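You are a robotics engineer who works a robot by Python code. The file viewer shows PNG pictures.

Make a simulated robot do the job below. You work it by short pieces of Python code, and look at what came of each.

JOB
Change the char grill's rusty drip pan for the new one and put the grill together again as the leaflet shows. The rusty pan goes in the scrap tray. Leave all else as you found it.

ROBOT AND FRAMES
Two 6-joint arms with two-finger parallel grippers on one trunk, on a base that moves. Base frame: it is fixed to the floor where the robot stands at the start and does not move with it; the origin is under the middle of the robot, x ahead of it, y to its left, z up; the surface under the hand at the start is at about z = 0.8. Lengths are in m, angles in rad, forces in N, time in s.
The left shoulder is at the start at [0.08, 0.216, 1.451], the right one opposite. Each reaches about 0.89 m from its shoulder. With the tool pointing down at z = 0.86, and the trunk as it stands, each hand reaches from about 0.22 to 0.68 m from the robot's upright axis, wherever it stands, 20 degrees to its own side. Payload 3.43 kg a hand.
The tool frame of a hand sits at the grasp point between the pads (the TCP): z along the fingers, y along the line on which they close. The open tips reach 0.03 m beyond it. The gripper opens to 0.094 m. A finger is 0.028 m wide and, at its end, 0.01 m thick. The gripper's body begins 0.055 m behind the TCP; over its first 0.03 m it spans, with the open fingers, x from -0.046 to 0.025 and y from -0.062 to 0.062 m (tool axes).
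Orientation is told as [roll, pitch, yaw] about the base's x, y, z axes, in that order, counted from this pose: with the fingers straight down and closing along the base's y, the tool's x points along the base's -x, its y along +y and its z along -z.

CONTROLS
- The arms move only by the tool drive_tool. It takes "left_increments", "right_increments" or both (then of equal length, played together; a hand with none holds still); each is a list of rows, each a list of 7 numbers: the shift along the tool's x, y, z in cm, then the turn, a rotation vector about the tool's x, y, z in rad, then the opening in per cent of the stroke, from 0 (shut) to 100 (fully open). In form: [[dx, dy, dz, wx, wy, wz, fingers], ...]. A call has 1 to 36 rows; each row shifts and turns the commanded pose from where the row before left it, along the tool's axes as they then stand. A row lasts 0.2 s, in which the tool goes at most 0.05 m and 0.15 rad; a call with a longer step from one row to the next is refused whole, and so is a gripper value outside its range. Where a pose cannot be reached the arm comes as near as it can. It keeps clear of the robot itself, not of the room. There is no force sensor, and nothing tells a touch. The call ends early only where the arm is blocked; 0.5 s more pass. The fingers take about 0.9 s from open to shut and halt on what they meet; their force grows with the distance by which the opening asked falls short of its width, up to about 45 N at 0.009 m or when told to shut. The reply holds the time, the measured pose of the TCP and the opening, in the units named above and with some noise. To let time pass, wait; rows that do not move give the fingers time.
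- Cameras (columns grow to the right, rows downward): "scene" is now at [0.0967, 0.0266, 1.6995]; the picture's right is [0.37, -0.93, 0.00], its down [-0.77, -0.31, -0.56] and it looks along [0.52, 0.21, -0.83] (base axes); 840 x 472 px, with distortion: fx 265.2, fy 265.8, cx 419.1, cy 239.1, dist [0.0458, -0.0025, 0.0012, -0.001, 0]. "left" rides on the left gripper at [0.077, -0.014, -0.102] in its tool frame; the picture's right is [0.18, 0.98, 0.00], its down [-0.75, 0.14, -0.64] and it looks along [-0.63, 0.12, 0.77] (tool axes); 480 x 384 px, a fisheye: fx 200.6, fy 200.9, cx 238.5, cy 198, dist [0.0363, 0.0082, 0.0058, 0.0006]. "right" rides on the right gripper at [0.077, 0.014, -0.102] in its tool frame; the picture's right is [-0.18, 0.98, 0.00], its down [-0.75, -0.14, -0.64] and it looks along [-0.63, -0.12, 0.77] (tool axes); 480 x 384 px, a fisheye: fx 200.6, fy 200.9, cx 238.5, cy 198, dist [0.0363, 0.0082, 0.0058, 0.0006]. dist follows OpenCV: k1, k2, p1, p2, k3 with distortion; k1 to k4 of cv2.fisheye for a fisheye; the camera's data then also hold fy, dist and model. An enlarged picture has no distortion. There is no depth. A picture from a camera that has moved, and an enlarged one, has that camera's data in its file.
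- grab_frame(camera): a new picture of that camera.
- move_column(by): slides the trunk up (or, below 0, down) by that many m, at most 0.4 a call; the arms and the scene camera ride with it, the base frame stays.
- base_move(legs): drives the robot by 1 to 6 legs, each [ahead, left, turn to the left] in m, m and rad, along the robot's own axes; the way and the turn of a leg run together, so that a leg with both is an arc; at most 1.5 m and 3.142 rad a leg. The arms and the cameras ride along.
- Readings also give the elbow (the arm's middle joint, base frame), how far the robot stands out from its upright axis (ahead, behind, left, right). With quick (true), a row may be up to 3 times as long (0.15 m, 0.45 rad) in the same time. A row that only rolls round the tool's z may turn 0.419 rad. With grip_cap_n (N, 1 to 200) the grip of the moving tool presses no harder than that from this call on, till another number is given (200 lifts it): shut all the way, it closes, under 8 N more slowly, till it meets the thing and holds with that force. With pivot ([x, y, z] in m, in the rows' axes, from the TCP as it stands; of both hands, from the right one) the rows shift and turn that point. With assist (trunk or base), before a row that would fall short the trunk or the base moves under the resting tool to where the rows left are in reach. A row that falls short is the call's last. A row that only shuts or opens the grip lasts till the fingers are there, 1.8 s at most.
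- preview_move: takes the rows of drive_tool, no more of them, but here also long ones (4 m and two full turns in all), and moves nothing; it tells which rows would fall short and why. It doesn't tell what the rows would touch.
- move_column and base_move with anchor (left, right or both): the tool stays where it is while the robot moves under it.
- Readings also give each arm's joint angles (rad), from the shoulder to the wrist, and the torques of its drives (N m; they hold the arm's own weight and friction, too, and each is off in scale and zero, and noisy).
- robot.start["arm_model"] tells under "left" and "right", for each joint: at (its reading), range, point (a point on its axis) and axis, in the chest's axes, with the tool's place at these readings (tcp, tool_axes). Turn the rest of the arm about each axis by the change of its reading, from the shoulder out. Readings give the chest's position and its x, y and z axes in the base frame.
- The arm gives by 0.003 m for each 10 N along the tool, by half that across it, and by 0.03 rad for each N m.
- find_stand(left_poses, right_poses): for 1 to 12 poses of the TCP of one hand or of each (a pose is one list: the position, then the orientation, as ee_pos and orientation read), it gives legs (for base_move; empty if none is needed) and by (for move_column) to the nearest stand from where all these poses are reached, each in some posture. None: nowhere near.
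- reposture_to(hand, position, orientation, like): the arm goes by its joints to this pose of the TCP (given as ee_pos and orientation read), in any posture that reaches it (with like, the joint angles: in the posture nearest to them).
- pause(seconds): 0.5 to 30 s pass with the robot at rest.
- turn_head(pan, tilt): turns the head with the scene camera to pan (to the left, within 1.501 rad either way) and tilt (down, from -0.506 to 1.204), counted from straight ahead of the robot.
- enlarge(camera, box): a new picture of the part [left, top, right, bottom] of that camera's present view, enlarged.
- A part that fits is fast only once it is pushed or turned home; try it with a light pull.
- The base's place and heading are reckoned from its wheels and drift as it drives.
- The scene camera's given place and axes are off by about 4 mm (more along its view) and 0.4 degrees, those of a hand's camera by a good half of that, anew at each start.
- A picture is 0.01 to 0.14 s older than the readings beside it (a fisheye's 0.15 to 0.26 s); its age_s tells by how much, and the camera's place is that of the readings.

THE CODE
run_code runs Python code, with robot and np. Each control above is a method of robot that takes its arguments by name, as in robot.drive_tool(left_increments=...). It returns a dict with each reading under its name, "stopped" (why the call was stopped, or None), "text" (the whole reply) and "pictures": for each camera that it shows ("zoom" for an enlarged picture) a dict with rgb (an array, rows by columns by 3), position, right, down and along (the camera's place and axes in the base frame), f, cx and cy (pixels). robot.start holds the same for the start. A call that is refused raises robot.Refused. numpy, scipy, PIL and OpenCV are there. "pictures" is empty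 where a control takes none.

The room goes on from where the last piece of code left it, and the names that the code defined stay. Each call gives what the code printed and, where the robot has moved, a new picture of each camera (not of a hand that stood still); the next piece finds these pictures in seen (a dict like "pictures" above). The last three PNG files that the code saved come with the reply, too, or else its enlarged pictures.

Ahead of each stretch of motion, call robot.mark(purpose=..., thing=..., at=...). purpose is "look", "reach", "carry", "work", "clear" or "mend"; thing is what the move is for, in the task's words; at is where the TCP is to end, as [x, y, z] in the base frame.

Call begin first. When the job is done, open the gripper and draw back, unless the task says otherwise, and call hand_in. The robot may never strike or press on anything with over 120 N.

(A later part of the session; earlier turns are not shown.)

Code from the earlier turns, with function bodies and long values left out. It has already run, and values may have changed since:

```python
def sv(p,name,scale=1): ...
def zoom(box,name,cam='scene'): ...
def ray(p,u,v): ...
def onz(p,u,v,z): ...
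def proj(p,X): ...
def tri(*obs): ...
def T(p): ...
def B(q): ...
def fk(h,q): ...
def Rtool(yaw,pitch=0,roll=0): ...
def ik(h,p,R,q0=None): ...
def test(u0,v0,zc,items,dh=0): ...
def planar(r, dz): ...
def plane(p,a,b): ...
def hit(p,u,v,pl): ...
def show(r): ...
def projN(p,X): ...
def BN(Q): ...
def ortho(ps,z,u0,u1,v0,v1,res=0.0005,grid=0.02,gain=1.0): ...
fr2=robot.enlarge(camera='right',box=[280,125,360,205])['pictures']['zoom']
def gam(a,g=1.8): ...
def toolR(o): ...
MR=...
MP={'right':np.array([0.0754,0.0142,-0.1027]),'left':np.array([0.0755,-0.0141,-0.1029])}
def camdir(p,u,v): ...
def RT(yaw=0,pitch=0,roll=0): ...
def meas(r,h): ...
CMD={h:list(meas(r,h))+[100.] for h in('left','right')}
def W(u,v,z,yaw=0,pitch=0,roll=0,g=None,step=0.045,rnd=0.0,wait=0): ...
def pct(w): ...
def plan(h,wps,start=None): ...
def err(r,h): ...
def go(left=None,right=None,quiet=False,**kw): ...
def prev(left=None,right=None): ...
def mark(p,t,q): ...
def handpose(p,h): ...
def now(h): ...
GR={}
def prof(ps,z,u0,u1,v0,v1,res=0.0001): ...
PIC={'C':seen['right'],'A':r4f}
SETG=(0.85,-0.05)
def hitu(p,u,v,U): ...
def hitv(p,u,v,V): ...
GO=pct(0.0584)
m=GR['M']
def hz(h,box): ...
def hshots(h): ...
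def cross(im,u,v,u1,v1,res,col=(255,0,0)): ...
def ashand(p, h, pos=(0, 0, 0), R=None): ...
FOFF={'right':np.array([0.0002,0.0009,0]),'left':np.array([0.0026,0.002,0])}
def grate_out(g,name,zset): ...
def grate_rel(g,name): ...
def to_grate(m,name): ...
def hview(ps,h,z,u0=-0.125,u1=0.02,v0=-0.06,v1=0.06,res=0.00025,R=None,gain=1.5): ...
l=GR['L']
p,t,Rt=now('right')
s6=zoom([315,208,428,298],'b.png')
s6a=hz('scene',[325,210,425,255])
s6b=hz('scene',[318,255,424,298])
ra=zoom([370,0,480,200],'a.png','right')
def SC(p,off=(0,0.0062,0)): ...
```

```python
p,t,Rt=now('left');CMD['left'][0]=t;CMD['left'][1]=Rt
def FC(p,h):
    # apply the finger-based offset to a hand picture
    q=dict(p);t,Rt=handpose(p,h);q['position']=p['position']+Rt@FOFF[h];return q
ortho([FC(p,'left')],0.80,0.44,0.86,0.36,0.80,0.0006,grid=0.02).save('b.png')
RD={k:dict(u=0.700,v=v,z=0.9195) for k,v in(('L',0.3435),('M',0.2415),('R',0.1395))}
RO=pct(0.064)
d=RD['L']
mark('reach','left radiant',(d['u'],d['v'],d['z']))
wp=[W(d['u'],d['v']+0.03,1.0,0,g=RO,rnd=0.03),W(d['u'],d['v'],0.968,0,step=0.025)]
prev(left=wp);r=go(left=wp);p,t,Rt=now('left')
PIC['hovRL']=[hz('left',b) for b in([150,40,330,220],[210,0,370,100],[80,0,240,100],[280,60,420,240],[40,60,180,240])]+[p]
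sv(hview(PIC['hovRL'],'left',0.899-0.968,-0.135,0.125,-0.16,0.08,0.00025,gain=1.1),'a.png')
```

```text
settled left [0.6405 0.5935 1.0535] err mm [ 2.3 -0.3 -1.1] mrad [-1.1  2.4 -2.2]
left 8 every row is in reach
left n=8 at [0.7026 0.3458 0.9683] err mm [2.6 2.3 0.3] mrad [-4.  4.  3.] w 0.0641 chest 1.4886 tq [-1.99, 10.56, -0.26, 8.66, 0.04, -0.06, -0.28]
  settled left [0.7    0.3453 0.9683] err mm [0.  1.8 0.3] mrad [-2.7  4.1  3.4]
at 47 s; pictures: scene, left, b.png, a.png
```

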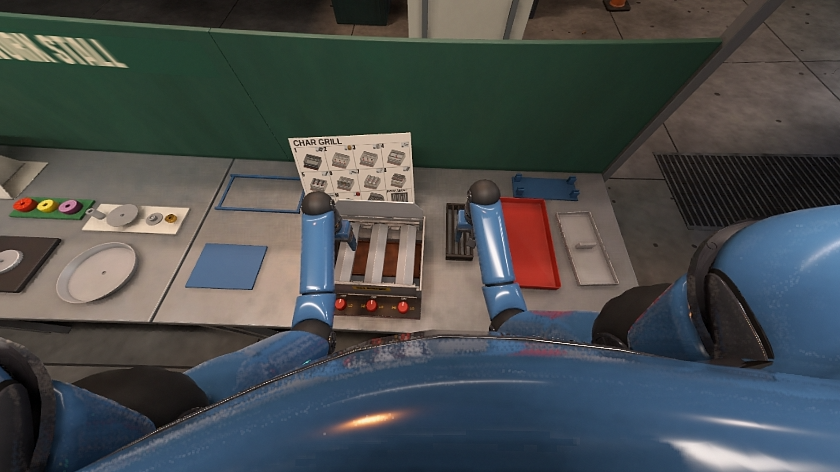

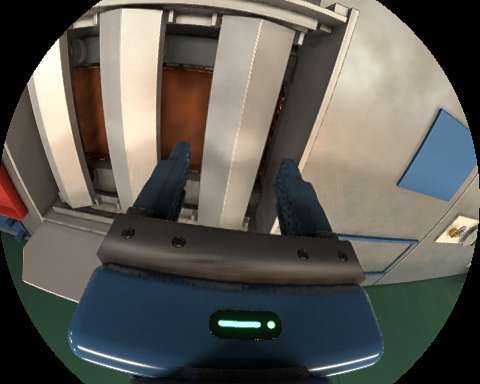

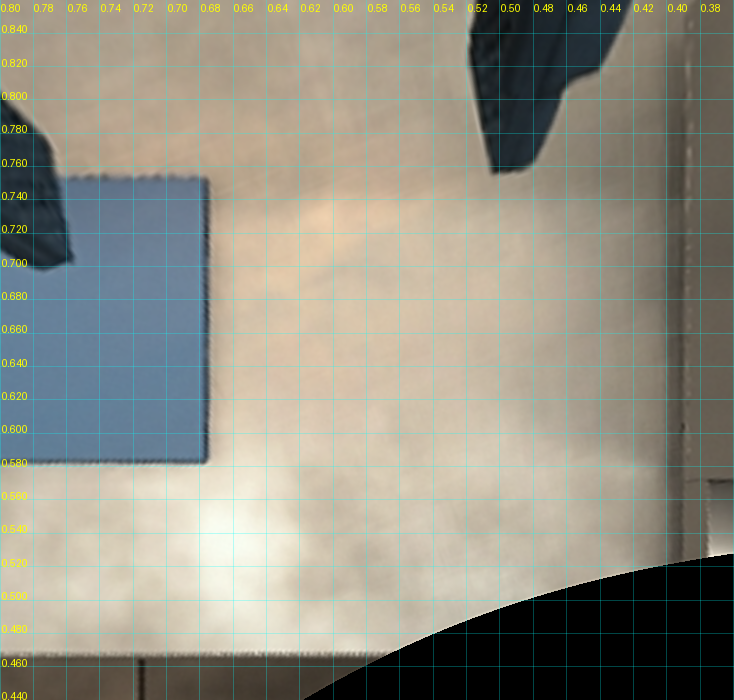

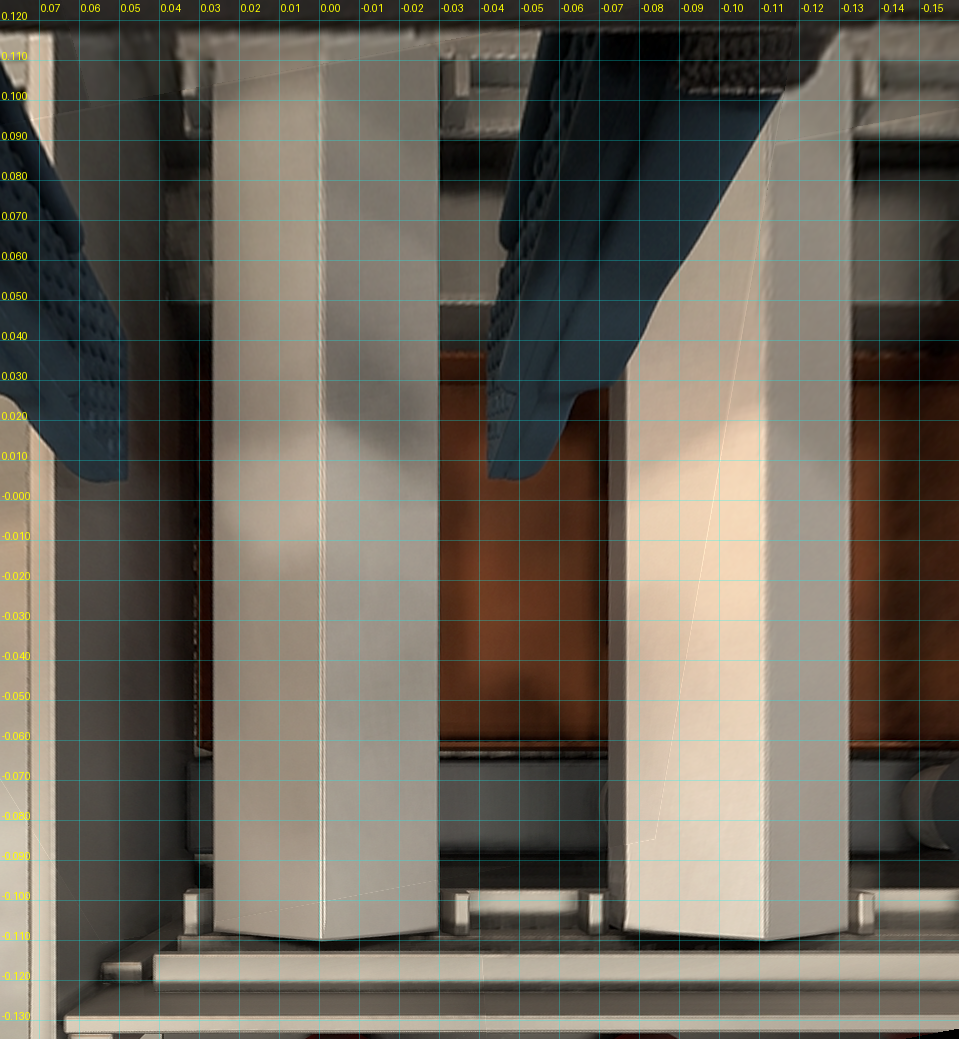

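```python
RD['L']['v']=0.3418;RD['M']['v']=0.2397;RD['R']['v']=0.1375
for k,v in(('L',0.622),('M',0.547),('R',0.472)): RD[k]['set']=(0.61,v,0.8305)
d=RD['L']
r=go(left=[W(d['u'],d['v'],0.945,0,step=0.02,rnd=0.008),W(d['u'],d['v'],d['z'],0,step=0.012)]);p,t,Rt=now('left');d['down']=p
r=go(left=[W(d['u'],d['v'],d['z'],0,g=pct(0.044))]);p,t,Rt=now('left');d['grip']=p
assert 0.052<r['left_width']<0.059
mark('carry','left radiant',d['set'])
r=go(left=[W(d['u'],d['v'],0.985,0,step=0.014)]);p,t,Rt=now('left');d['lift']=p
sv(np.hstack([hview(d[k],'left',-0.02,gain=1.1) for k in('down','grip','lift')]),'a.png')
```

```text
left n=5 at [0.6996 0.3431 0.9201] err mm [-0.4  1.3  0.6] mrad [-3.  4.  3.] w 0.0641 chest 1.4886 tq [-2.1, 10.09, -0.14, 8.81, 0.04, 0.11, -0.24]
  settled left [0.6988 0.3423 0.9201] err mm [-1.2  0.5  0.6] mrad [-4.2  4.4  2.6]
left n=1 at [0.7001 0.3429 0.9209] err mm [0.1 1.1 1.4] mrad [-4.  4.  3.] w 0.0556 chest 1.4886 tq [-2.18, 10.15, -0.15, 8.71, 0.04, 0.07, -0.25]
  settled left [0.7    0.3417 0.9214] err mm [ 0.  -0.1  1.9] mrad [-2.1  3.9  1.7]
left n=6 at [0.7004 0.3429 0.9859] err mm [0.4 1.1 0.9] mrad [-4.  6.  3.] w 0.0556 chest 1.4886 tq [-2.17, 11.48, -0.19, 9.45, 0.02, -0.07, -0.25]
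  settled left [0.7    0.342  0.9854] err mm [0.  0.2 0.4] mrad [-2.9  4.2  2.2]
at 51 s; pictures: scene, left, a.png
```

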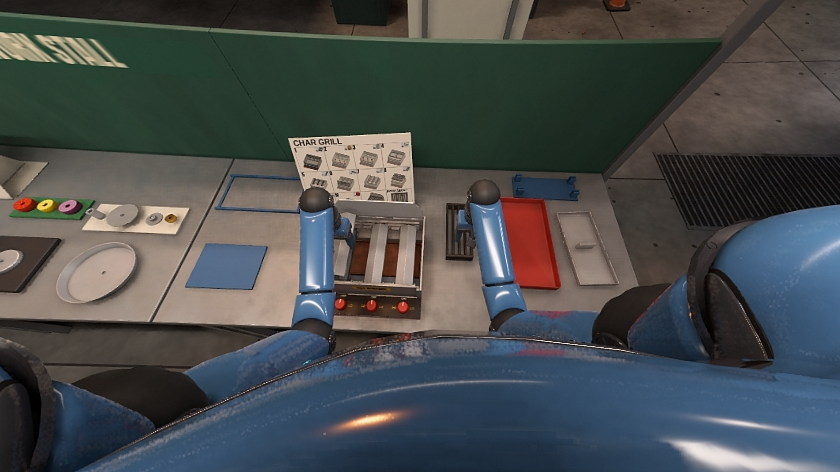

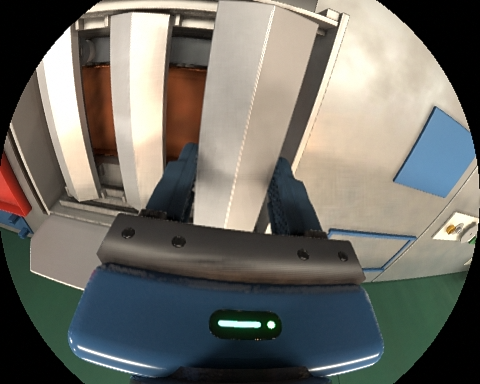

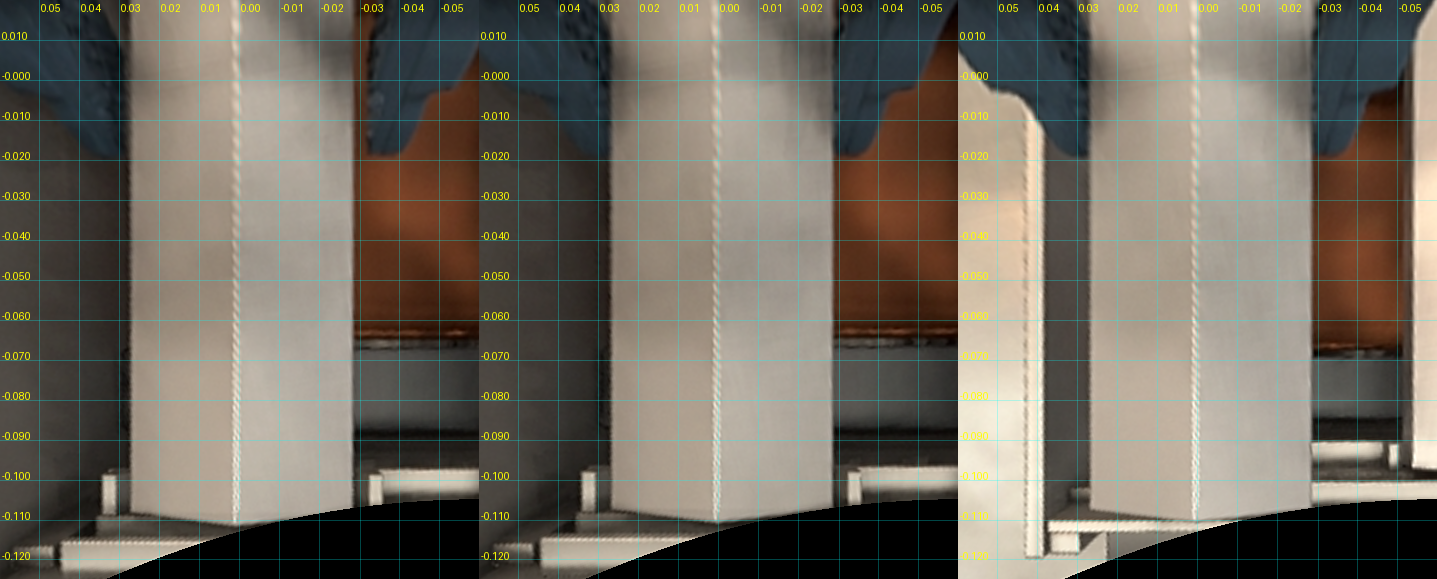

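```python
def rad_carry(d,lift=True):
    su,sv_,sz=d['set']
    wp=([W(d['u'],d['v'],0.988,0,step=0.014,rnd=0.012)] if lift else [])+[W(0.68,min(sv_,0.52),0.988,0,rnd=0.035),W(su,sv_,sz+0.07,0,rnd=0.03),W(su,sv_,sz+0.016,0,step=0.025,rnd=0.005),W(su,sv_,sz,0,step=0.008)]
    prev(left=wp);r=go(left=wp);p,t,Rt=now('left');d['held']=p
    assert 0.052<r['left_width']<0.059
def rad_rel(d,name):
    mark('clear',name,(*d['set'][:2],d['set'][2]+0.04))
    r=go(left=[W(*d['set'],0,g=RO)]);p,t,Rt=now('left');d['rel']=p
def to_rad(d,name):
    mark('reach',name,(d['u'],d['v'],d['z']))
    c=T(CMD['left'][0])
    wp=[W(c[0],c[1],c[2]+0.05,0,step=0.02,rnd=0.02),W(0.66,min(c[1],0.50),0.99,0,rnd=0.04),W(d['u'],d['v'],0.985,0,rnd=0.02),W(d['u'],d['v'],0.95,0,step=0.02)]
    prev(left=wp);r=go(left=wp);p,t,Rt=now('left');d['hov']=[hz('left',b) for b in([150,40,330,220],[210,0,370,100],[80,0,240,100],[280,60,420,240],[40,60,180,240])]+[p]
d=RD['L'];rad_carry(d,False);rad_rel(d,'left radiant')
to_rad(RD['M'],'middle radiant')
sv(np.hstack([hview(d[k],'left',-0.02,gain=1.1) for k in('held','rel')]+[hview(RD['M']['hov'],'left',0.8995-0.95,gain=1.1)]),'a.png')
sv(hview(RD['M']['hov'],'left',0.87-0.95,-0.135,0.125,-0.06,0.17,0.00025,gain=1.6),'b.png')
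```

```text
left 13 every row is in reach
left n=13 at [0.6092 0.622  0.8307] err mm [-0.8  0.   0.2] mrad [-3.  4.  3.] w 0.0556 chest 1.4886 tq [-2.42, 13.25, -0.11, 8.58, -0.02, -0.08, -0.22]
  settled left [0.6086 0.6223 0.8317] err mm [-1.4  0.3  1.2] mrad [-4.   4.   2.1]
left n=1 at [0.6094 0.622  0.8305] err mm [-0.6 -0.   0. ] mrad [-3.  4.  3.] w 0.0646 chest 1.4887 tq [-2.22, 12.4, -0.24, 7.54, 0.01, 0.04, -0.25]
  settled left [0.6088 0.6222 0.8316] err mm [-1.2  0.2  1.1] mrad [-3.9  4.   2.1]
left 15 every row is in reach
left n=15 at [0.6999 0.2398 0.9522] err mm [-0.1  0.1  2.2] mrad [-2.  2.  3.] w 0.0646 chest 1.4886 tq [-1.89, 9.96, -0.22, 8.85, 0.13, 0.02, -0.27]
  settled left [0.6985 0.2403 0.9515] err mm [-1.5  0.6  1.5] mrad [0.5 1.7 2.3]
at 59 s; pictures: scene, left, a.png, b.png
```

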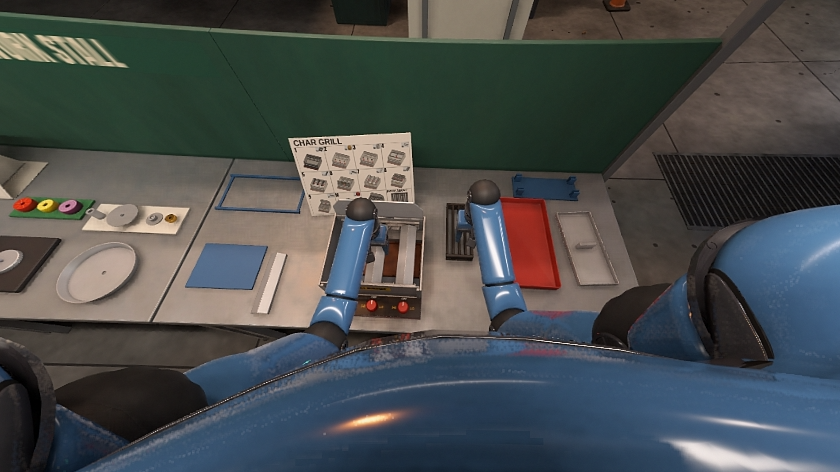

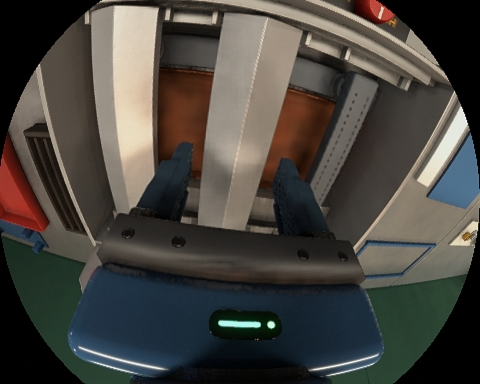

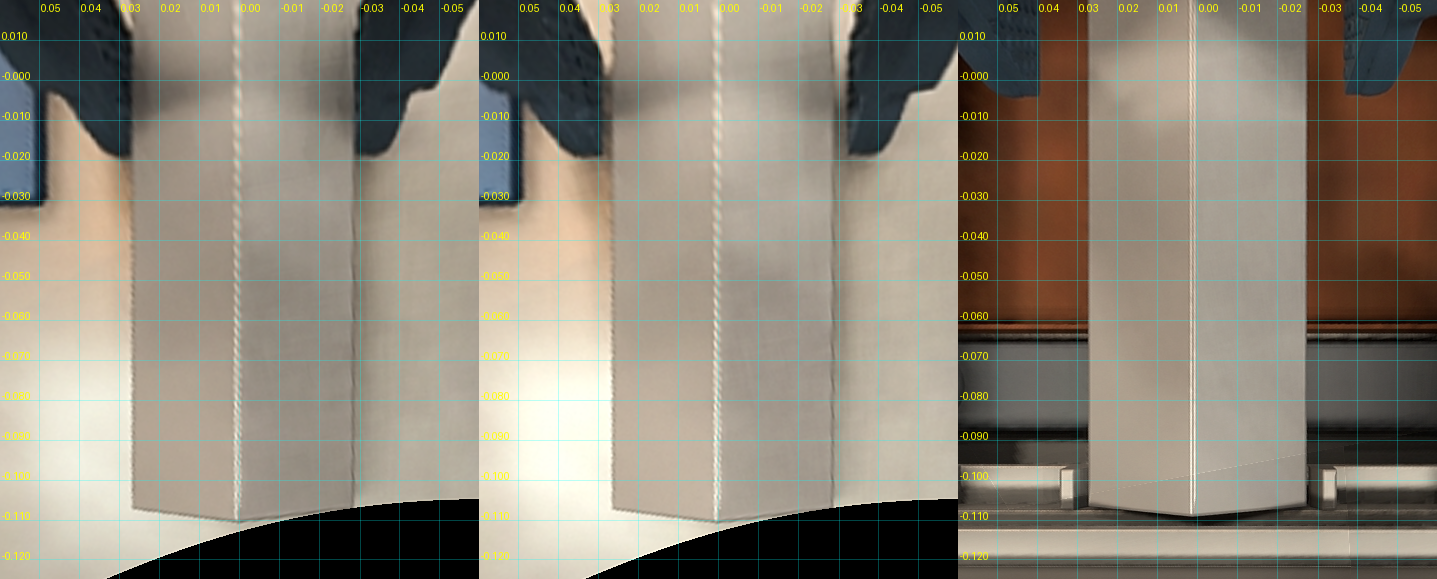

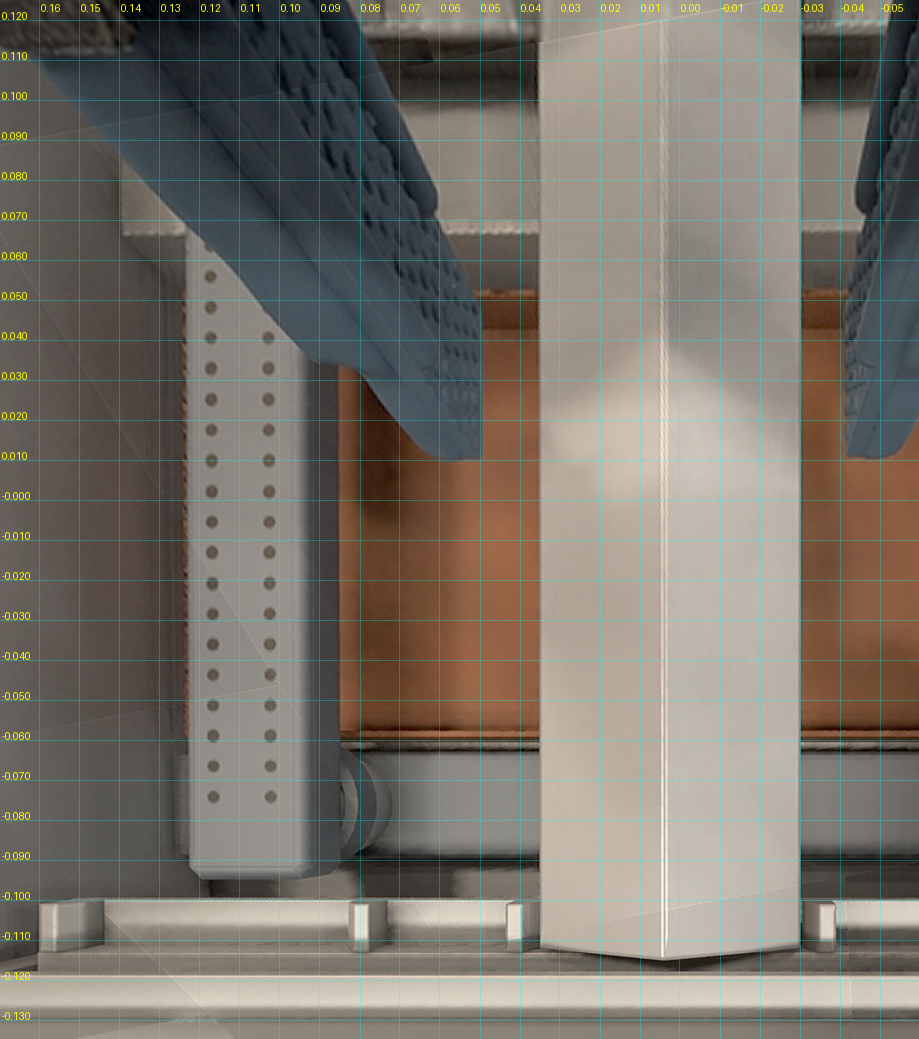

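```python
def rad_out(d,name):
    r=go(left=[W(d['u'],d['v'],d['z'],0,step=0.013)]);p,t,Rt=now('left');d['down']=p
    r=go(left=[W(d['u'],d['v'],d['z'],0,g=pct(0.044))]);p,t,Rt=now('left');d['grip']=p
    assert 0.052<r['left_width']<0.059
    mark('carry',name,d['set']);rad_carry(d);rad_rel(d,name)
RD['M']['v']=0.240
d=RD['M'];rad_out(d,'middle radiant')
RD['R']['v']=0.138
to_rad(RD['R'],'right radiant')
sv(np.hstack([hview(d[k],'left',-0.02,gain=1.1) for k in('grip','rel')]+[hview(RD['R']['hov'],'left',0.8995-0.9512,gain=1.1)]),'a.png')
sv(hview(RD['R']['hov'],'left',0.875-0.951,-0.135,0.125,-0.07,0.26,0.0003,gain=1.6),'b.png')
```

```text
left n=4 at [0.7007 0.2406 0.9201] err mm [0.7 0.6 0.6] mrad [-2.  2.  3.] w 0.0646 chest 1.4886 tq [-2.27, 10.63, -0.18, 8.35, 0.03, 0.09, -0.24]
  settled left [0.7003 0.2397 0.919 ] err mm [ 0.3 -0.3 -0.5] mrad [0.2 1.3 2.1]
left n=1 at [0.701  0.2406 0.9198] err mm [1.  0.6 0.3] mrad [-2.  2.  3.] w 0.0555 chest 1.4886 tq [-1.93, 10.5, -0.29, 8.44, 0.12, 0.01, -0.27]
  settled left [0.7005 0.2397 0.9187] err mm [ 0.5 -0.3 -0.8] mrad [-0.   1.5  2.2]
left 18 every row is in reach
left n=18 at [0.6093 0.5475 0.832 ] err mm [-0.7  0.5  1.5] mrad [-2.  2.  3.] w 0.0555 chest 1.4886 tq [-2.13, 11.55, -0.21, 8.38, 0.01, 0.15, -0.25]
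  settled left [0.6095 0.5463 0.8308] err mm [-0.5 -0.7  0.3] mrad [-1.2  3.4  2.7]
left n=1 at [0.6097 0.5477 0.832 ] err mm [-0.3  0.7  1.5] mrad [-2.  2.  3.] w 0.0646 chest 1.4887 tq [-2.19, 10.25, -0.27, 7.93, 0.02, 0.03, -0.24]
  settled left [0.6098 0.5466 0.8309] err mm [-0.2 -0.4  0.4] mrad [-1.   3.2  2.6]
left 16 every row is in reach
left n=16 at [0.7011 0.1377 0.952 ] err mm [ 1.1 -0.3  2. ] mrad [-2.  3.  3.] w 0.0646 chest 1.4886 tq [-2.02, 10.93, -0.22, 8.93, 0.14, 0.11, -0.28]
  settled left [0.6999 0.1385 0.9522] err mm [-0.1  0.5  2.2] mrad [0.6 3.4 4. ]
at 69 s; pictures: scene, left, a.png, b.png
```

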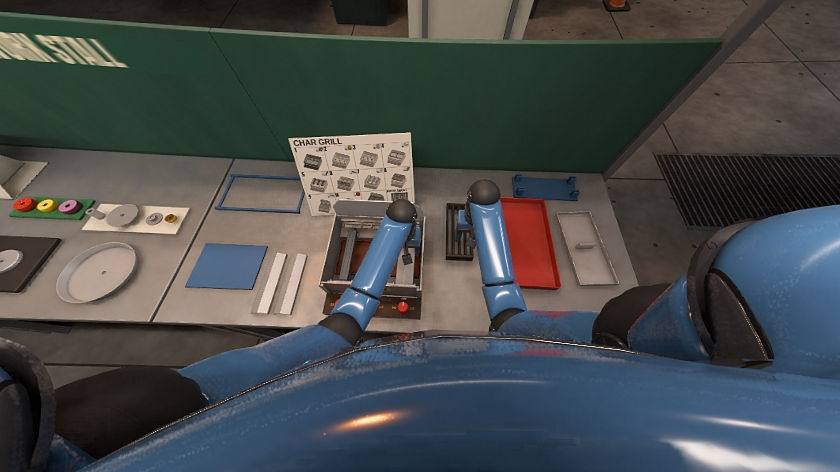

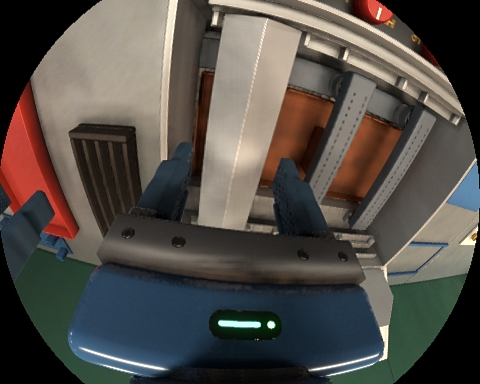

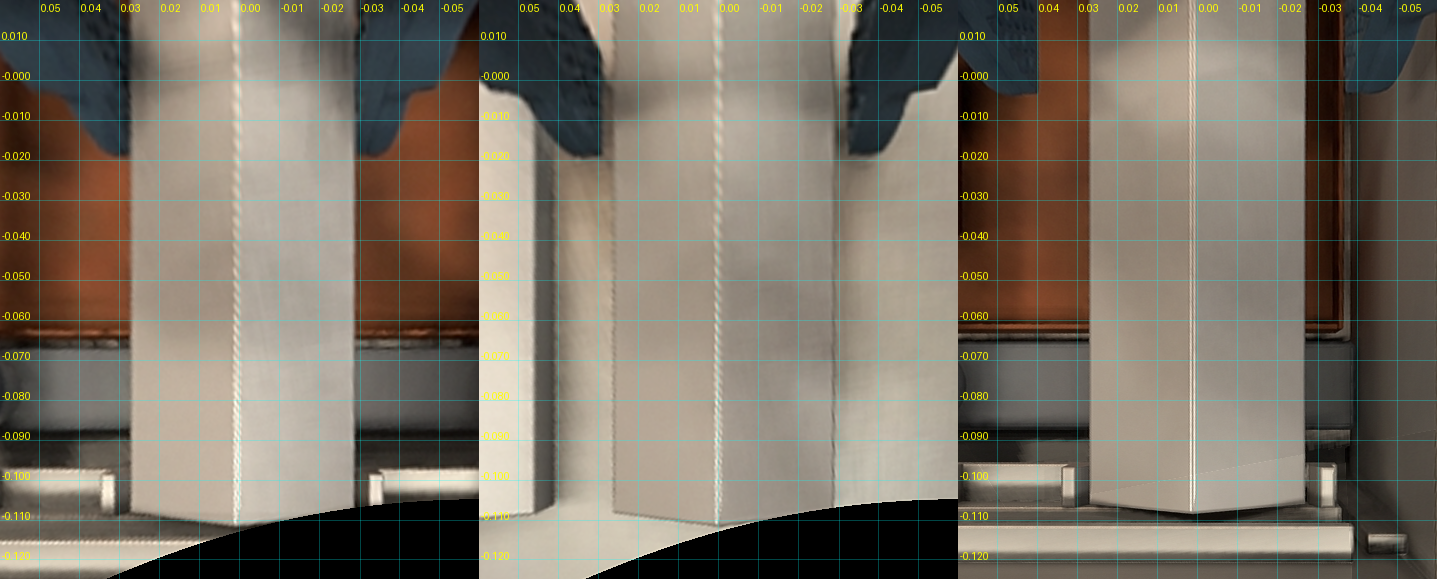

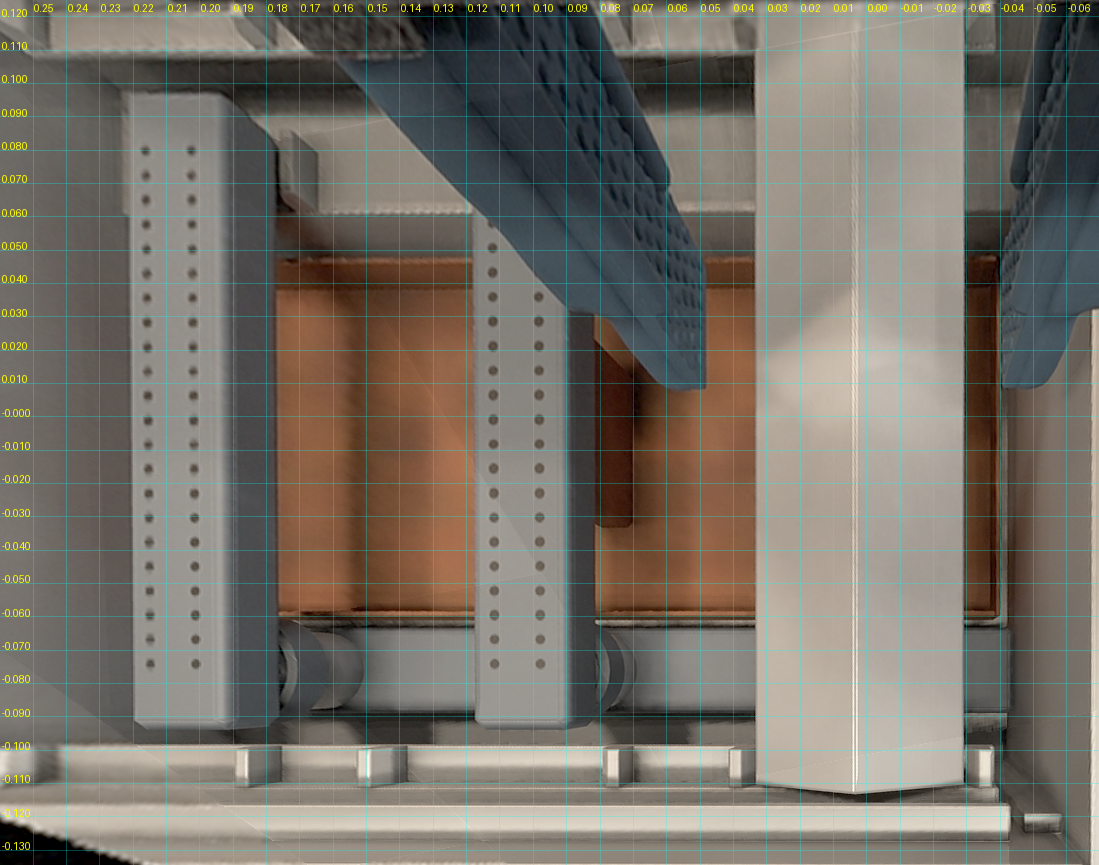

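```python
RD['R']['v']=0.1382
d=RD['R'];rad_out(d,'right radiant')
r=go(left=[W(0.61,0.472,0.88,0,step=0.02,rnd=0.02),W(0.65,0.50,0.99,0)]);p,t,Rt=now('left');PIC['waitL']=p
sv(np.hstack([hview(d[k],'left',-0.02,gain=1.1) for k in('grip','rel')]),'a.png')
s7=zoom([315,208,428,298],'b.png')
s7a=hz('scene',[325,210,425,255]);s7b=hz('scene',[318,255,424,298])
ortho([SC(s7a),SC(s7b),SC(s7)],0.88,0.58,0.86,0.07,0.42,0.00035,gain=1.5).save('c.png')
```

```text
left n=4 at [0.7009 0.1393 0.9203] err mm [0.9 1.1 0.8] mrad [-2.  3.  3.] w 0.0646 chest 1.4886 tq [-2.18, 11.54, -0.2, 8.96, 0.04, 0.02, -0.25]
  settled left [0.7002 0.1364 0.919 ] err mm [ 0.2 -1.8 -0.5] mrad [-0.9  2.3  3.9]
left n=1 at [0.7014 0.1393 0.9202] err mm [1.4 1.1 0.7] mrad [-2.  2.  3.] w 0.0554 chest 1.4886 tq [-2.24, 11.21, -0.14, 8.64, -0.06, -0.01, -0.23]
  settled left [0.7006 0.1363 0.9189] err mm [ 0.6 -1.9 -0.6] mrad [-1.4  1.4  3.9]
left 20 every row is in reach
left n=20 at [0.6087 0.4726 0.8315] err mm [-1.3  0.6  1. ] mrad [-2.  3.  3.] w 0.0554 chest 1.4886 tq [-2.59, 9.72, -0.24, 8.65, 0.02, 0.01, -0.23]
  settled left [0.6079 0.4723 0.8325] err mm [-2.1  0.3  2. ] mrad [1.5 4.5 0.9]
left n=1 at [0.6091 0.4727 0.8315] err mm [-0.9  0.7  1. ] mrad [-2.  2.  3.] w 0.0646 chest 1.4887 tq [-2.25, 8.36, -0.25, 8.2, 0.0, 0.02, -0.25]
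  settled left [0.6082 0.4723 0.8324] err mm [-1.8  0.3  1.9] mrad [1.8 4.2 0.9]
left n=6 at [0.6493 0.4989 0.9912] err mm [-0.7 -1.1  1.2] mrad [-2.  3.  3.] w 0.0646 chest 1.4886 tq [-2.45, 10.67, -0.06, 8.11, -0.01, 0.12, -0.23]
  settled left [0.6484 0.4994 0.9894] err mm [-1.6 -0.6 -0.6] mrad [0.4 4.  2.5]
at 77 s; pictures: scene, left, a.png, b.png, c.png
```

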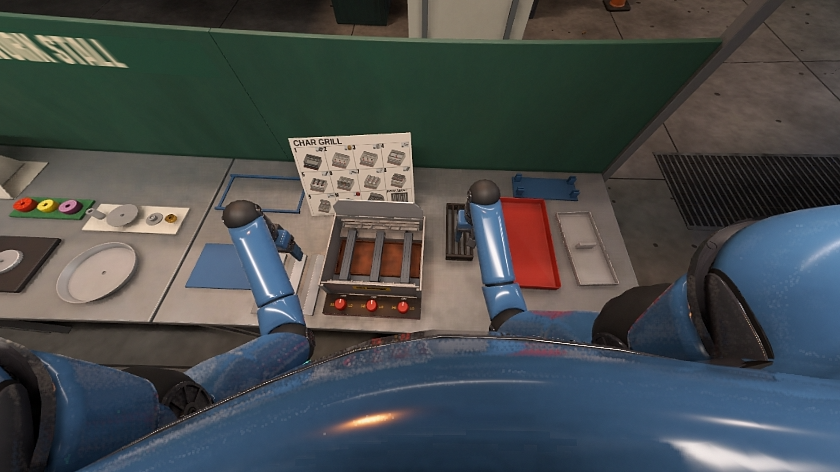

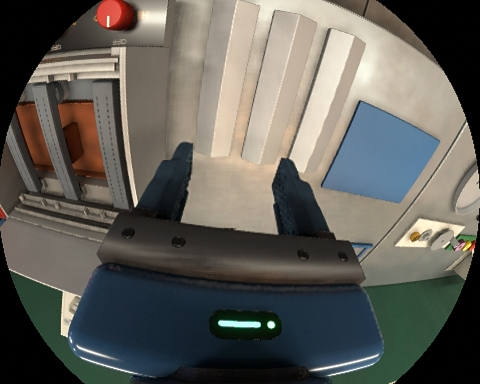

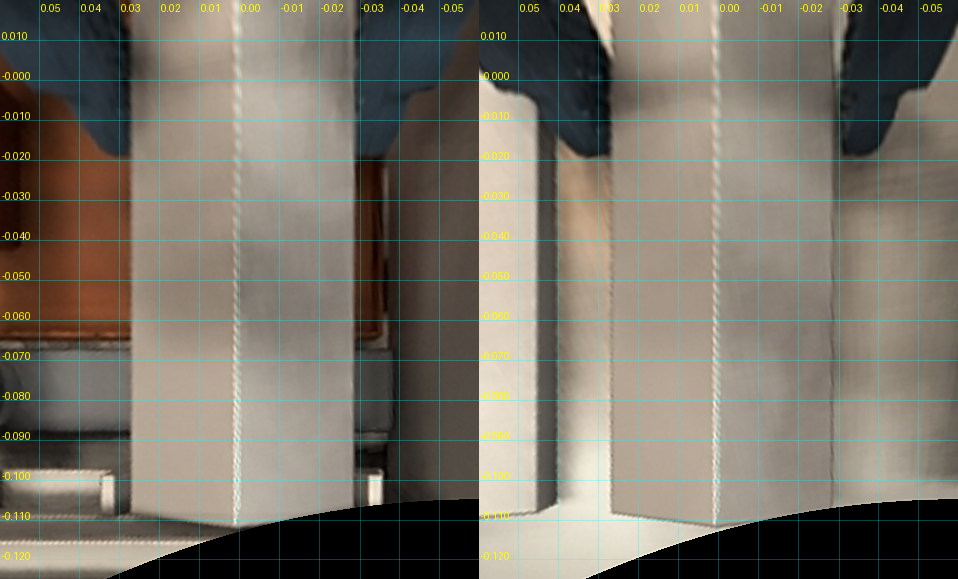

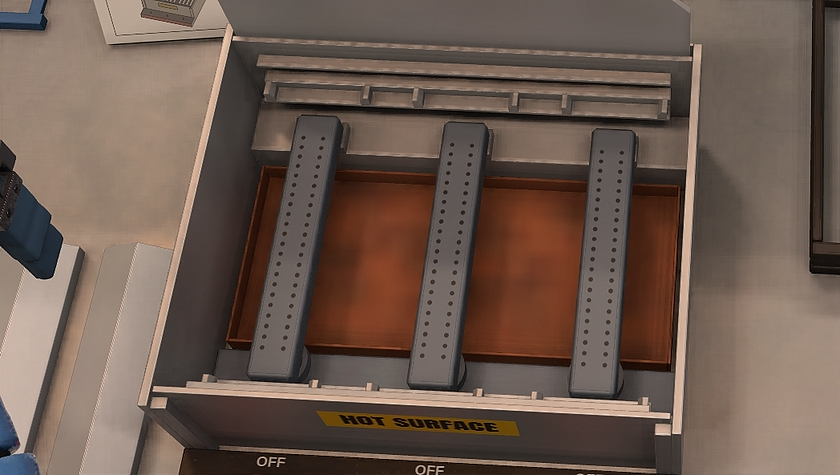

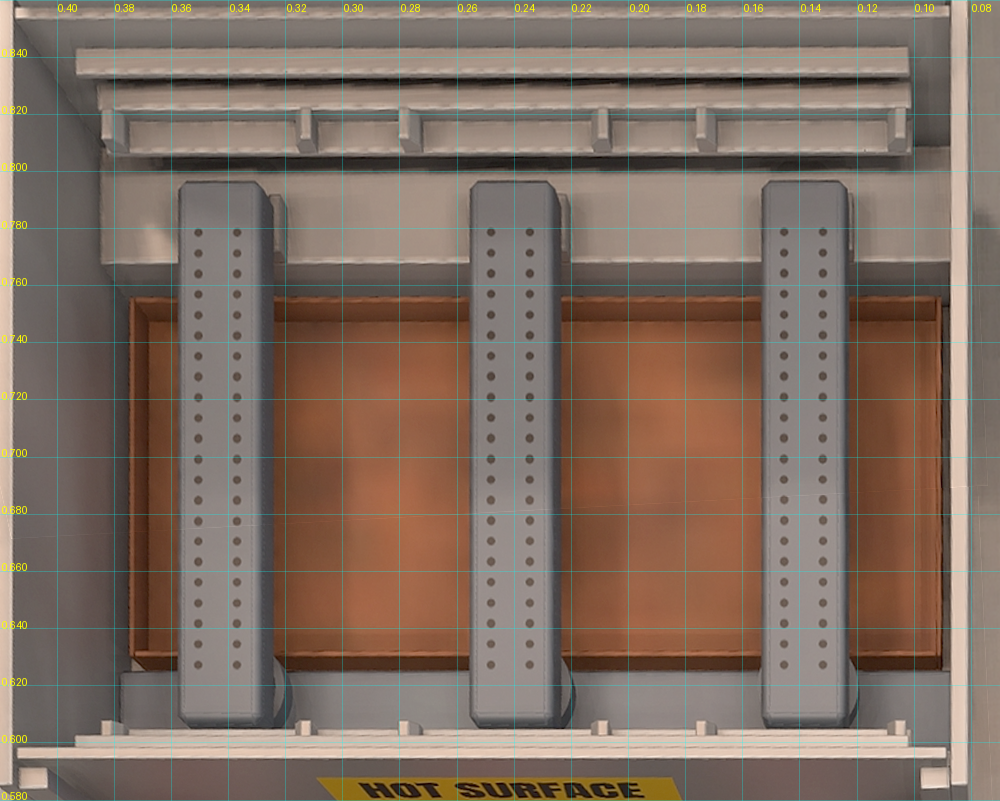

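```python
la=hz('left',[25,70,125,150]);lb=hz('left',[10,120,140,220]);rb=hz('right',[400,20,480,180])
sv(gam(la['rgb'],1.5),'a.png',2);sv(gam(RD['R']['hov'][3]['rgb'],1.5),'b.png',2)
sv(gam(RD['R']['hov'][1]['rgb'],1.5),'c.png',2)
print(T(la['position']),T(RD['R']['hov'][3]['position']))
```

```text
[0.5733 0.4851 1.0926] [0.6249 0.124  1.0553]
at 77 s; pictures: a.png, b.png, c.png
```

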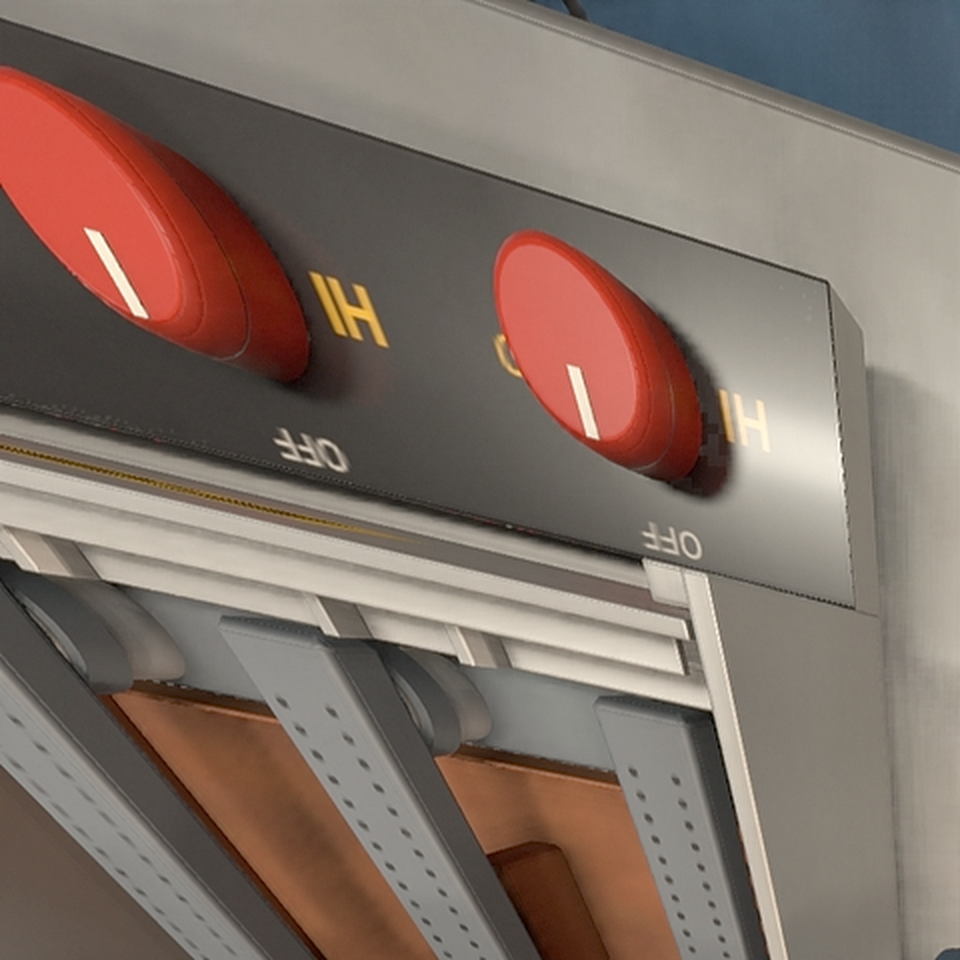

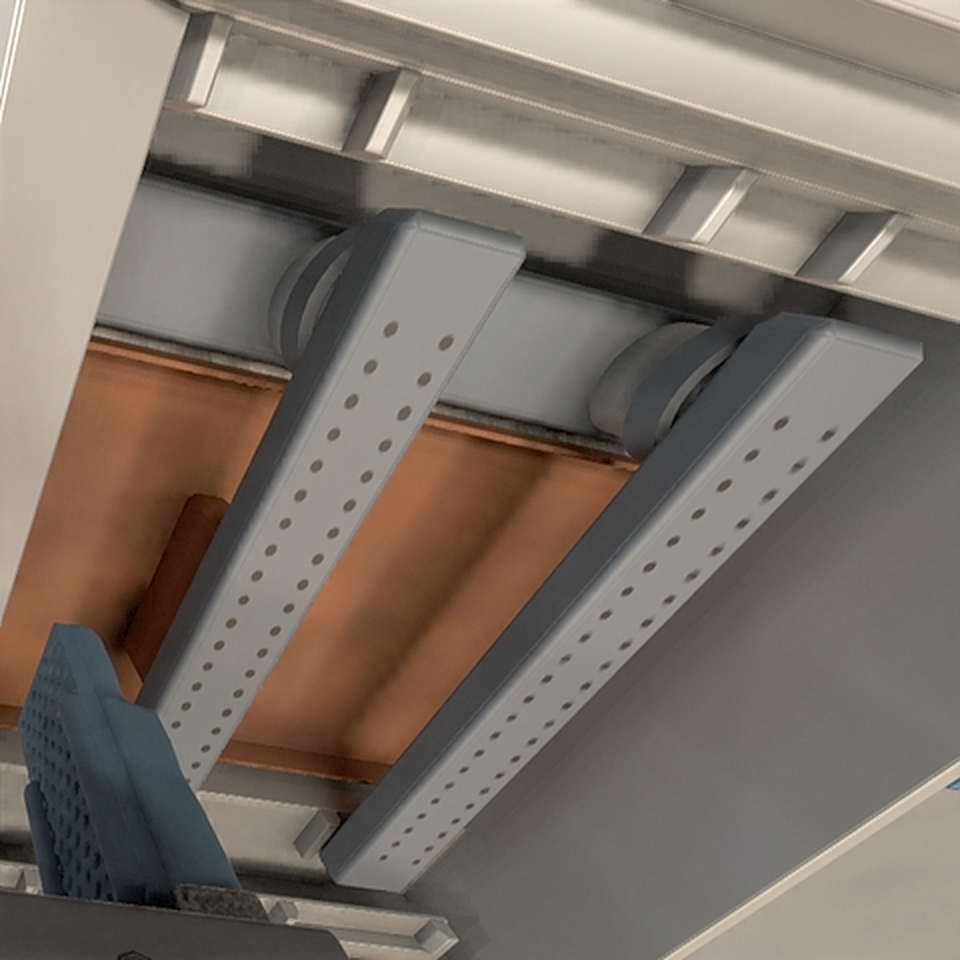

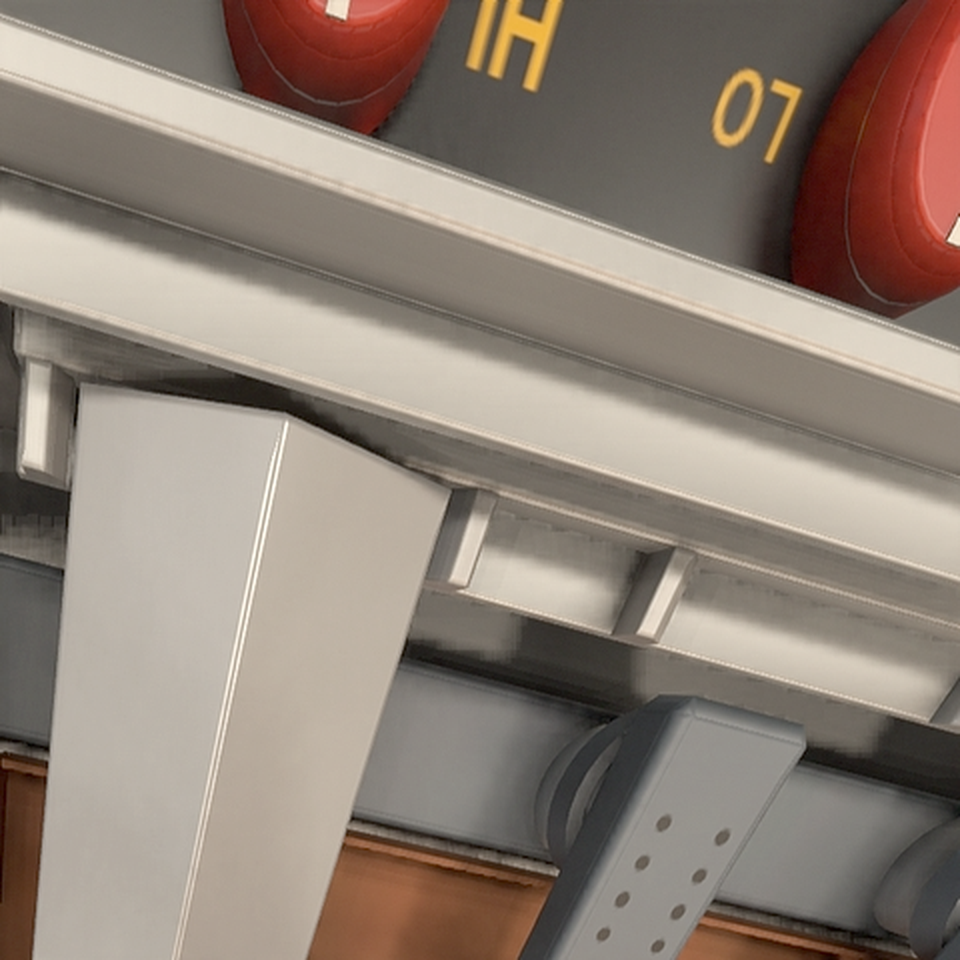

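```python
BU={'R':dict(u=0.701,v=0.140,z=0.8925,h='right'),'M':dict(u=0.701,v=0.242,z=0.8925,h='right'),'L':dict(u=0.700,v=0.342,z=0.8925,h='left')}
BO=pct(0.040)
BOX={'right':([150,40,330,220],[110,0,270,100],[240,0,400,100],[60,60,200,240],[300,60,440,240]),'left':([150,40,330,220],[210,0,370,100],[80,0,240,100],[280,60,420,240],[40,60,180,240])}
def shots(h):
    p,t,Rt=now(h);return [hz(h,b) for b in BOX[h]]+[p]
b=BU['R']
mark('reach','right burner',(b['u'],b['v'],b['z']))
wp=[W(b['u'],b['v'],0.99,0.002,g=BO,rnd=0.025),W(b['u'],b['v'],0.925,0.002,step=0.025)]
prev(right=wp);r=go(right=wp);b['hov']=shots('right')
sv(hview(b['hov'],'right',0.878-0.9255,-0.125,0.11,-0.06,0.14,0.00025,gain=1.6),'a.png')
```

```text
right 8 every row is in reach
right n=8 at [0.7018 0.1395 0.9271] err mm [ 0.8 -0.5  2.1] mrad [-0.  4. -2.] w 0.0406 chest 1.4886 tq [0.47, 9.96, 0.34, 9.77, -0.06, -0.17, -0.16]
  settled right [0.7004 0.1396 0.9272] err mm [-0.6 -0.4  2.2] mrad [ 0.7  4.2 -3.8]
at 79 s; pictures: scene, right, a.png
```

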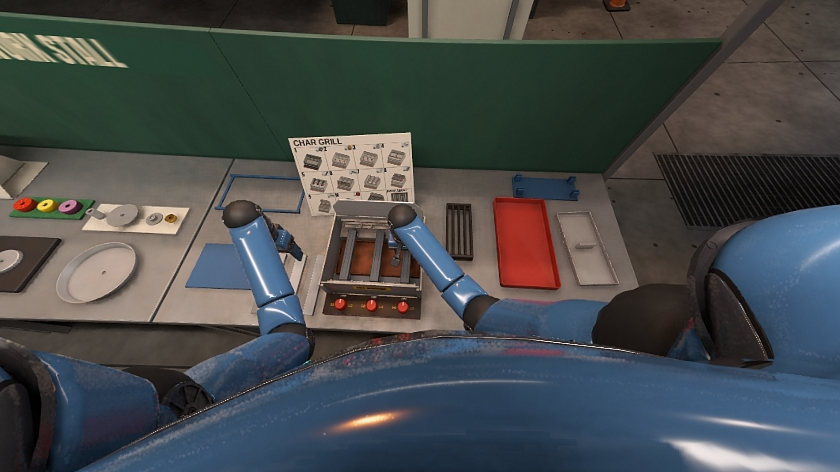

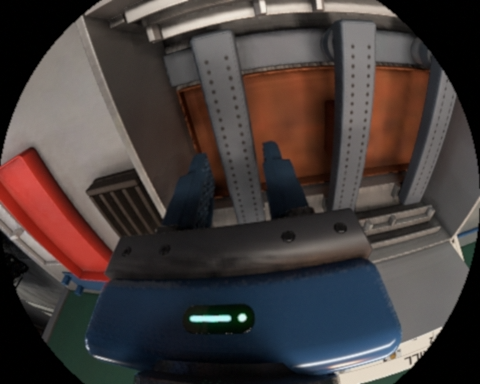

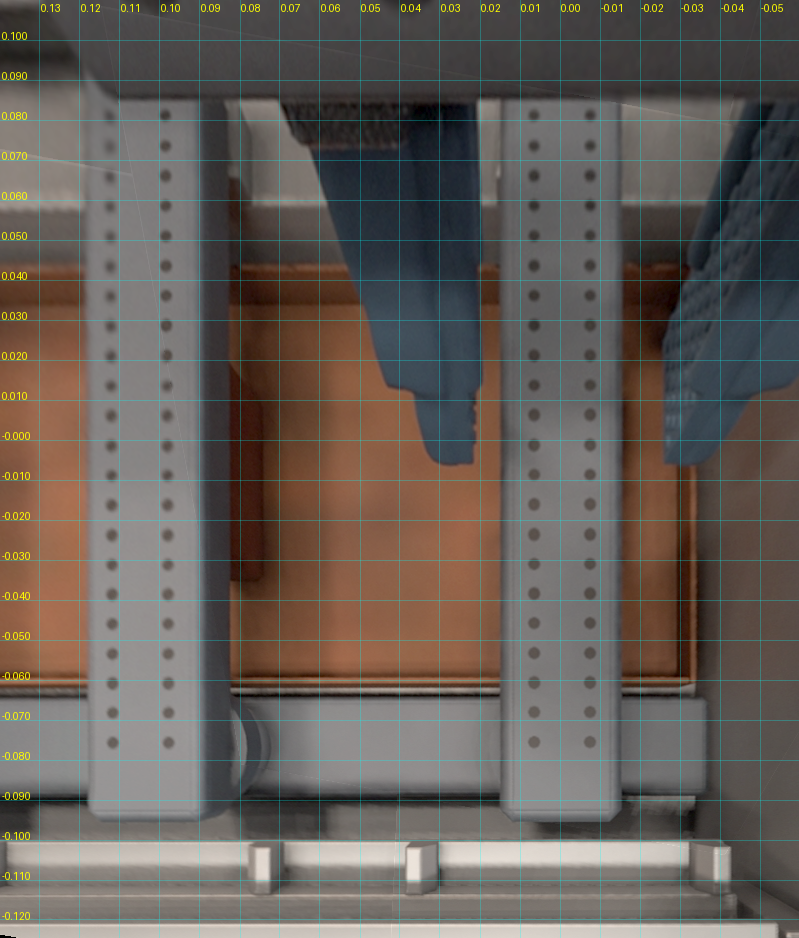

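```python
b['z']=0.895;b['v']=0.1398
r=go(right=[W(b['u'],b['v'],b['z'],0.002,step=0.013)]);p,t,Rt=now('right');b['down']=p
r=go(right=[W(b['u'],b['v'],b['z'],0.002,g=pct(0.018))]);b['grip']=shots('right')
assert 0.026<r['right_width']<0.033
mark('carry','right burner',(0.60,-0.09,0.836))
r=go(right=[W(b['u'],b['v'],0.915,0.002,step=0.006,rnd=0.004),W(b['u'],b['v'],0.995,0.002,step=0.018)]);b['lift']=shots('right')
sv(np.hstack([hview(b[k],'right',-0.0125,-0.125,0.05,gain=1.6) for k in('down','grip','lift')]),'a.png')
s=zoom([385,262,425,300],'b.png')
sv(gam(hz('left',[0,60,110,200])['rgb'],1.4),'c.png',2)
```

```text
right n=4 at [0.7018 0.1377 0.8965] err mm [ 0.8 -2.1  1.5] mrad [ 2.  3. -2.] w 0.0406 chest 1.4886 tq [-0.02, 10.88, 0.4, 8.73, -0.06, 0.04, -0.22]
  settled right [0.7005 0.1392 0.8963] err mm [-0.5 -0.6  1.3] mrad [ 1.3  6.4 -1.4]
right n=1 at [0.7032 0.1383 0.8957] err mm [ 2.2 -1.5  0.7] mrad [ 2.  4. -2.] w 0.0296 chest 1.4886 tq [0.88, 11.63, 0.09, 9.38, -0.01, -0.21, -0.2]
  settled right [0.7014 0.1383 0.8969] err mm [ 0.4 -1.5  1.9] mrad [ 0.2  3.6 -3.7]
right n=9 at [0.7029 0.1397 0.9976] err mm [ 1.9 -0.1  2.6] mrad [-0.  4. -2.] w 0.0296 chest 1.4886 tq [0.69, 11.61, 0.25, 10.75, -0.17, -0.02, -0.1]
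  settled right [0.7022 0.1394 0.998 ] err mm [ 1.2 -0.4  3. ] mrad [ 1.3  6.  -2.8]
at 84 s; pictures: scene, right, a.png, b.png, c.png
```

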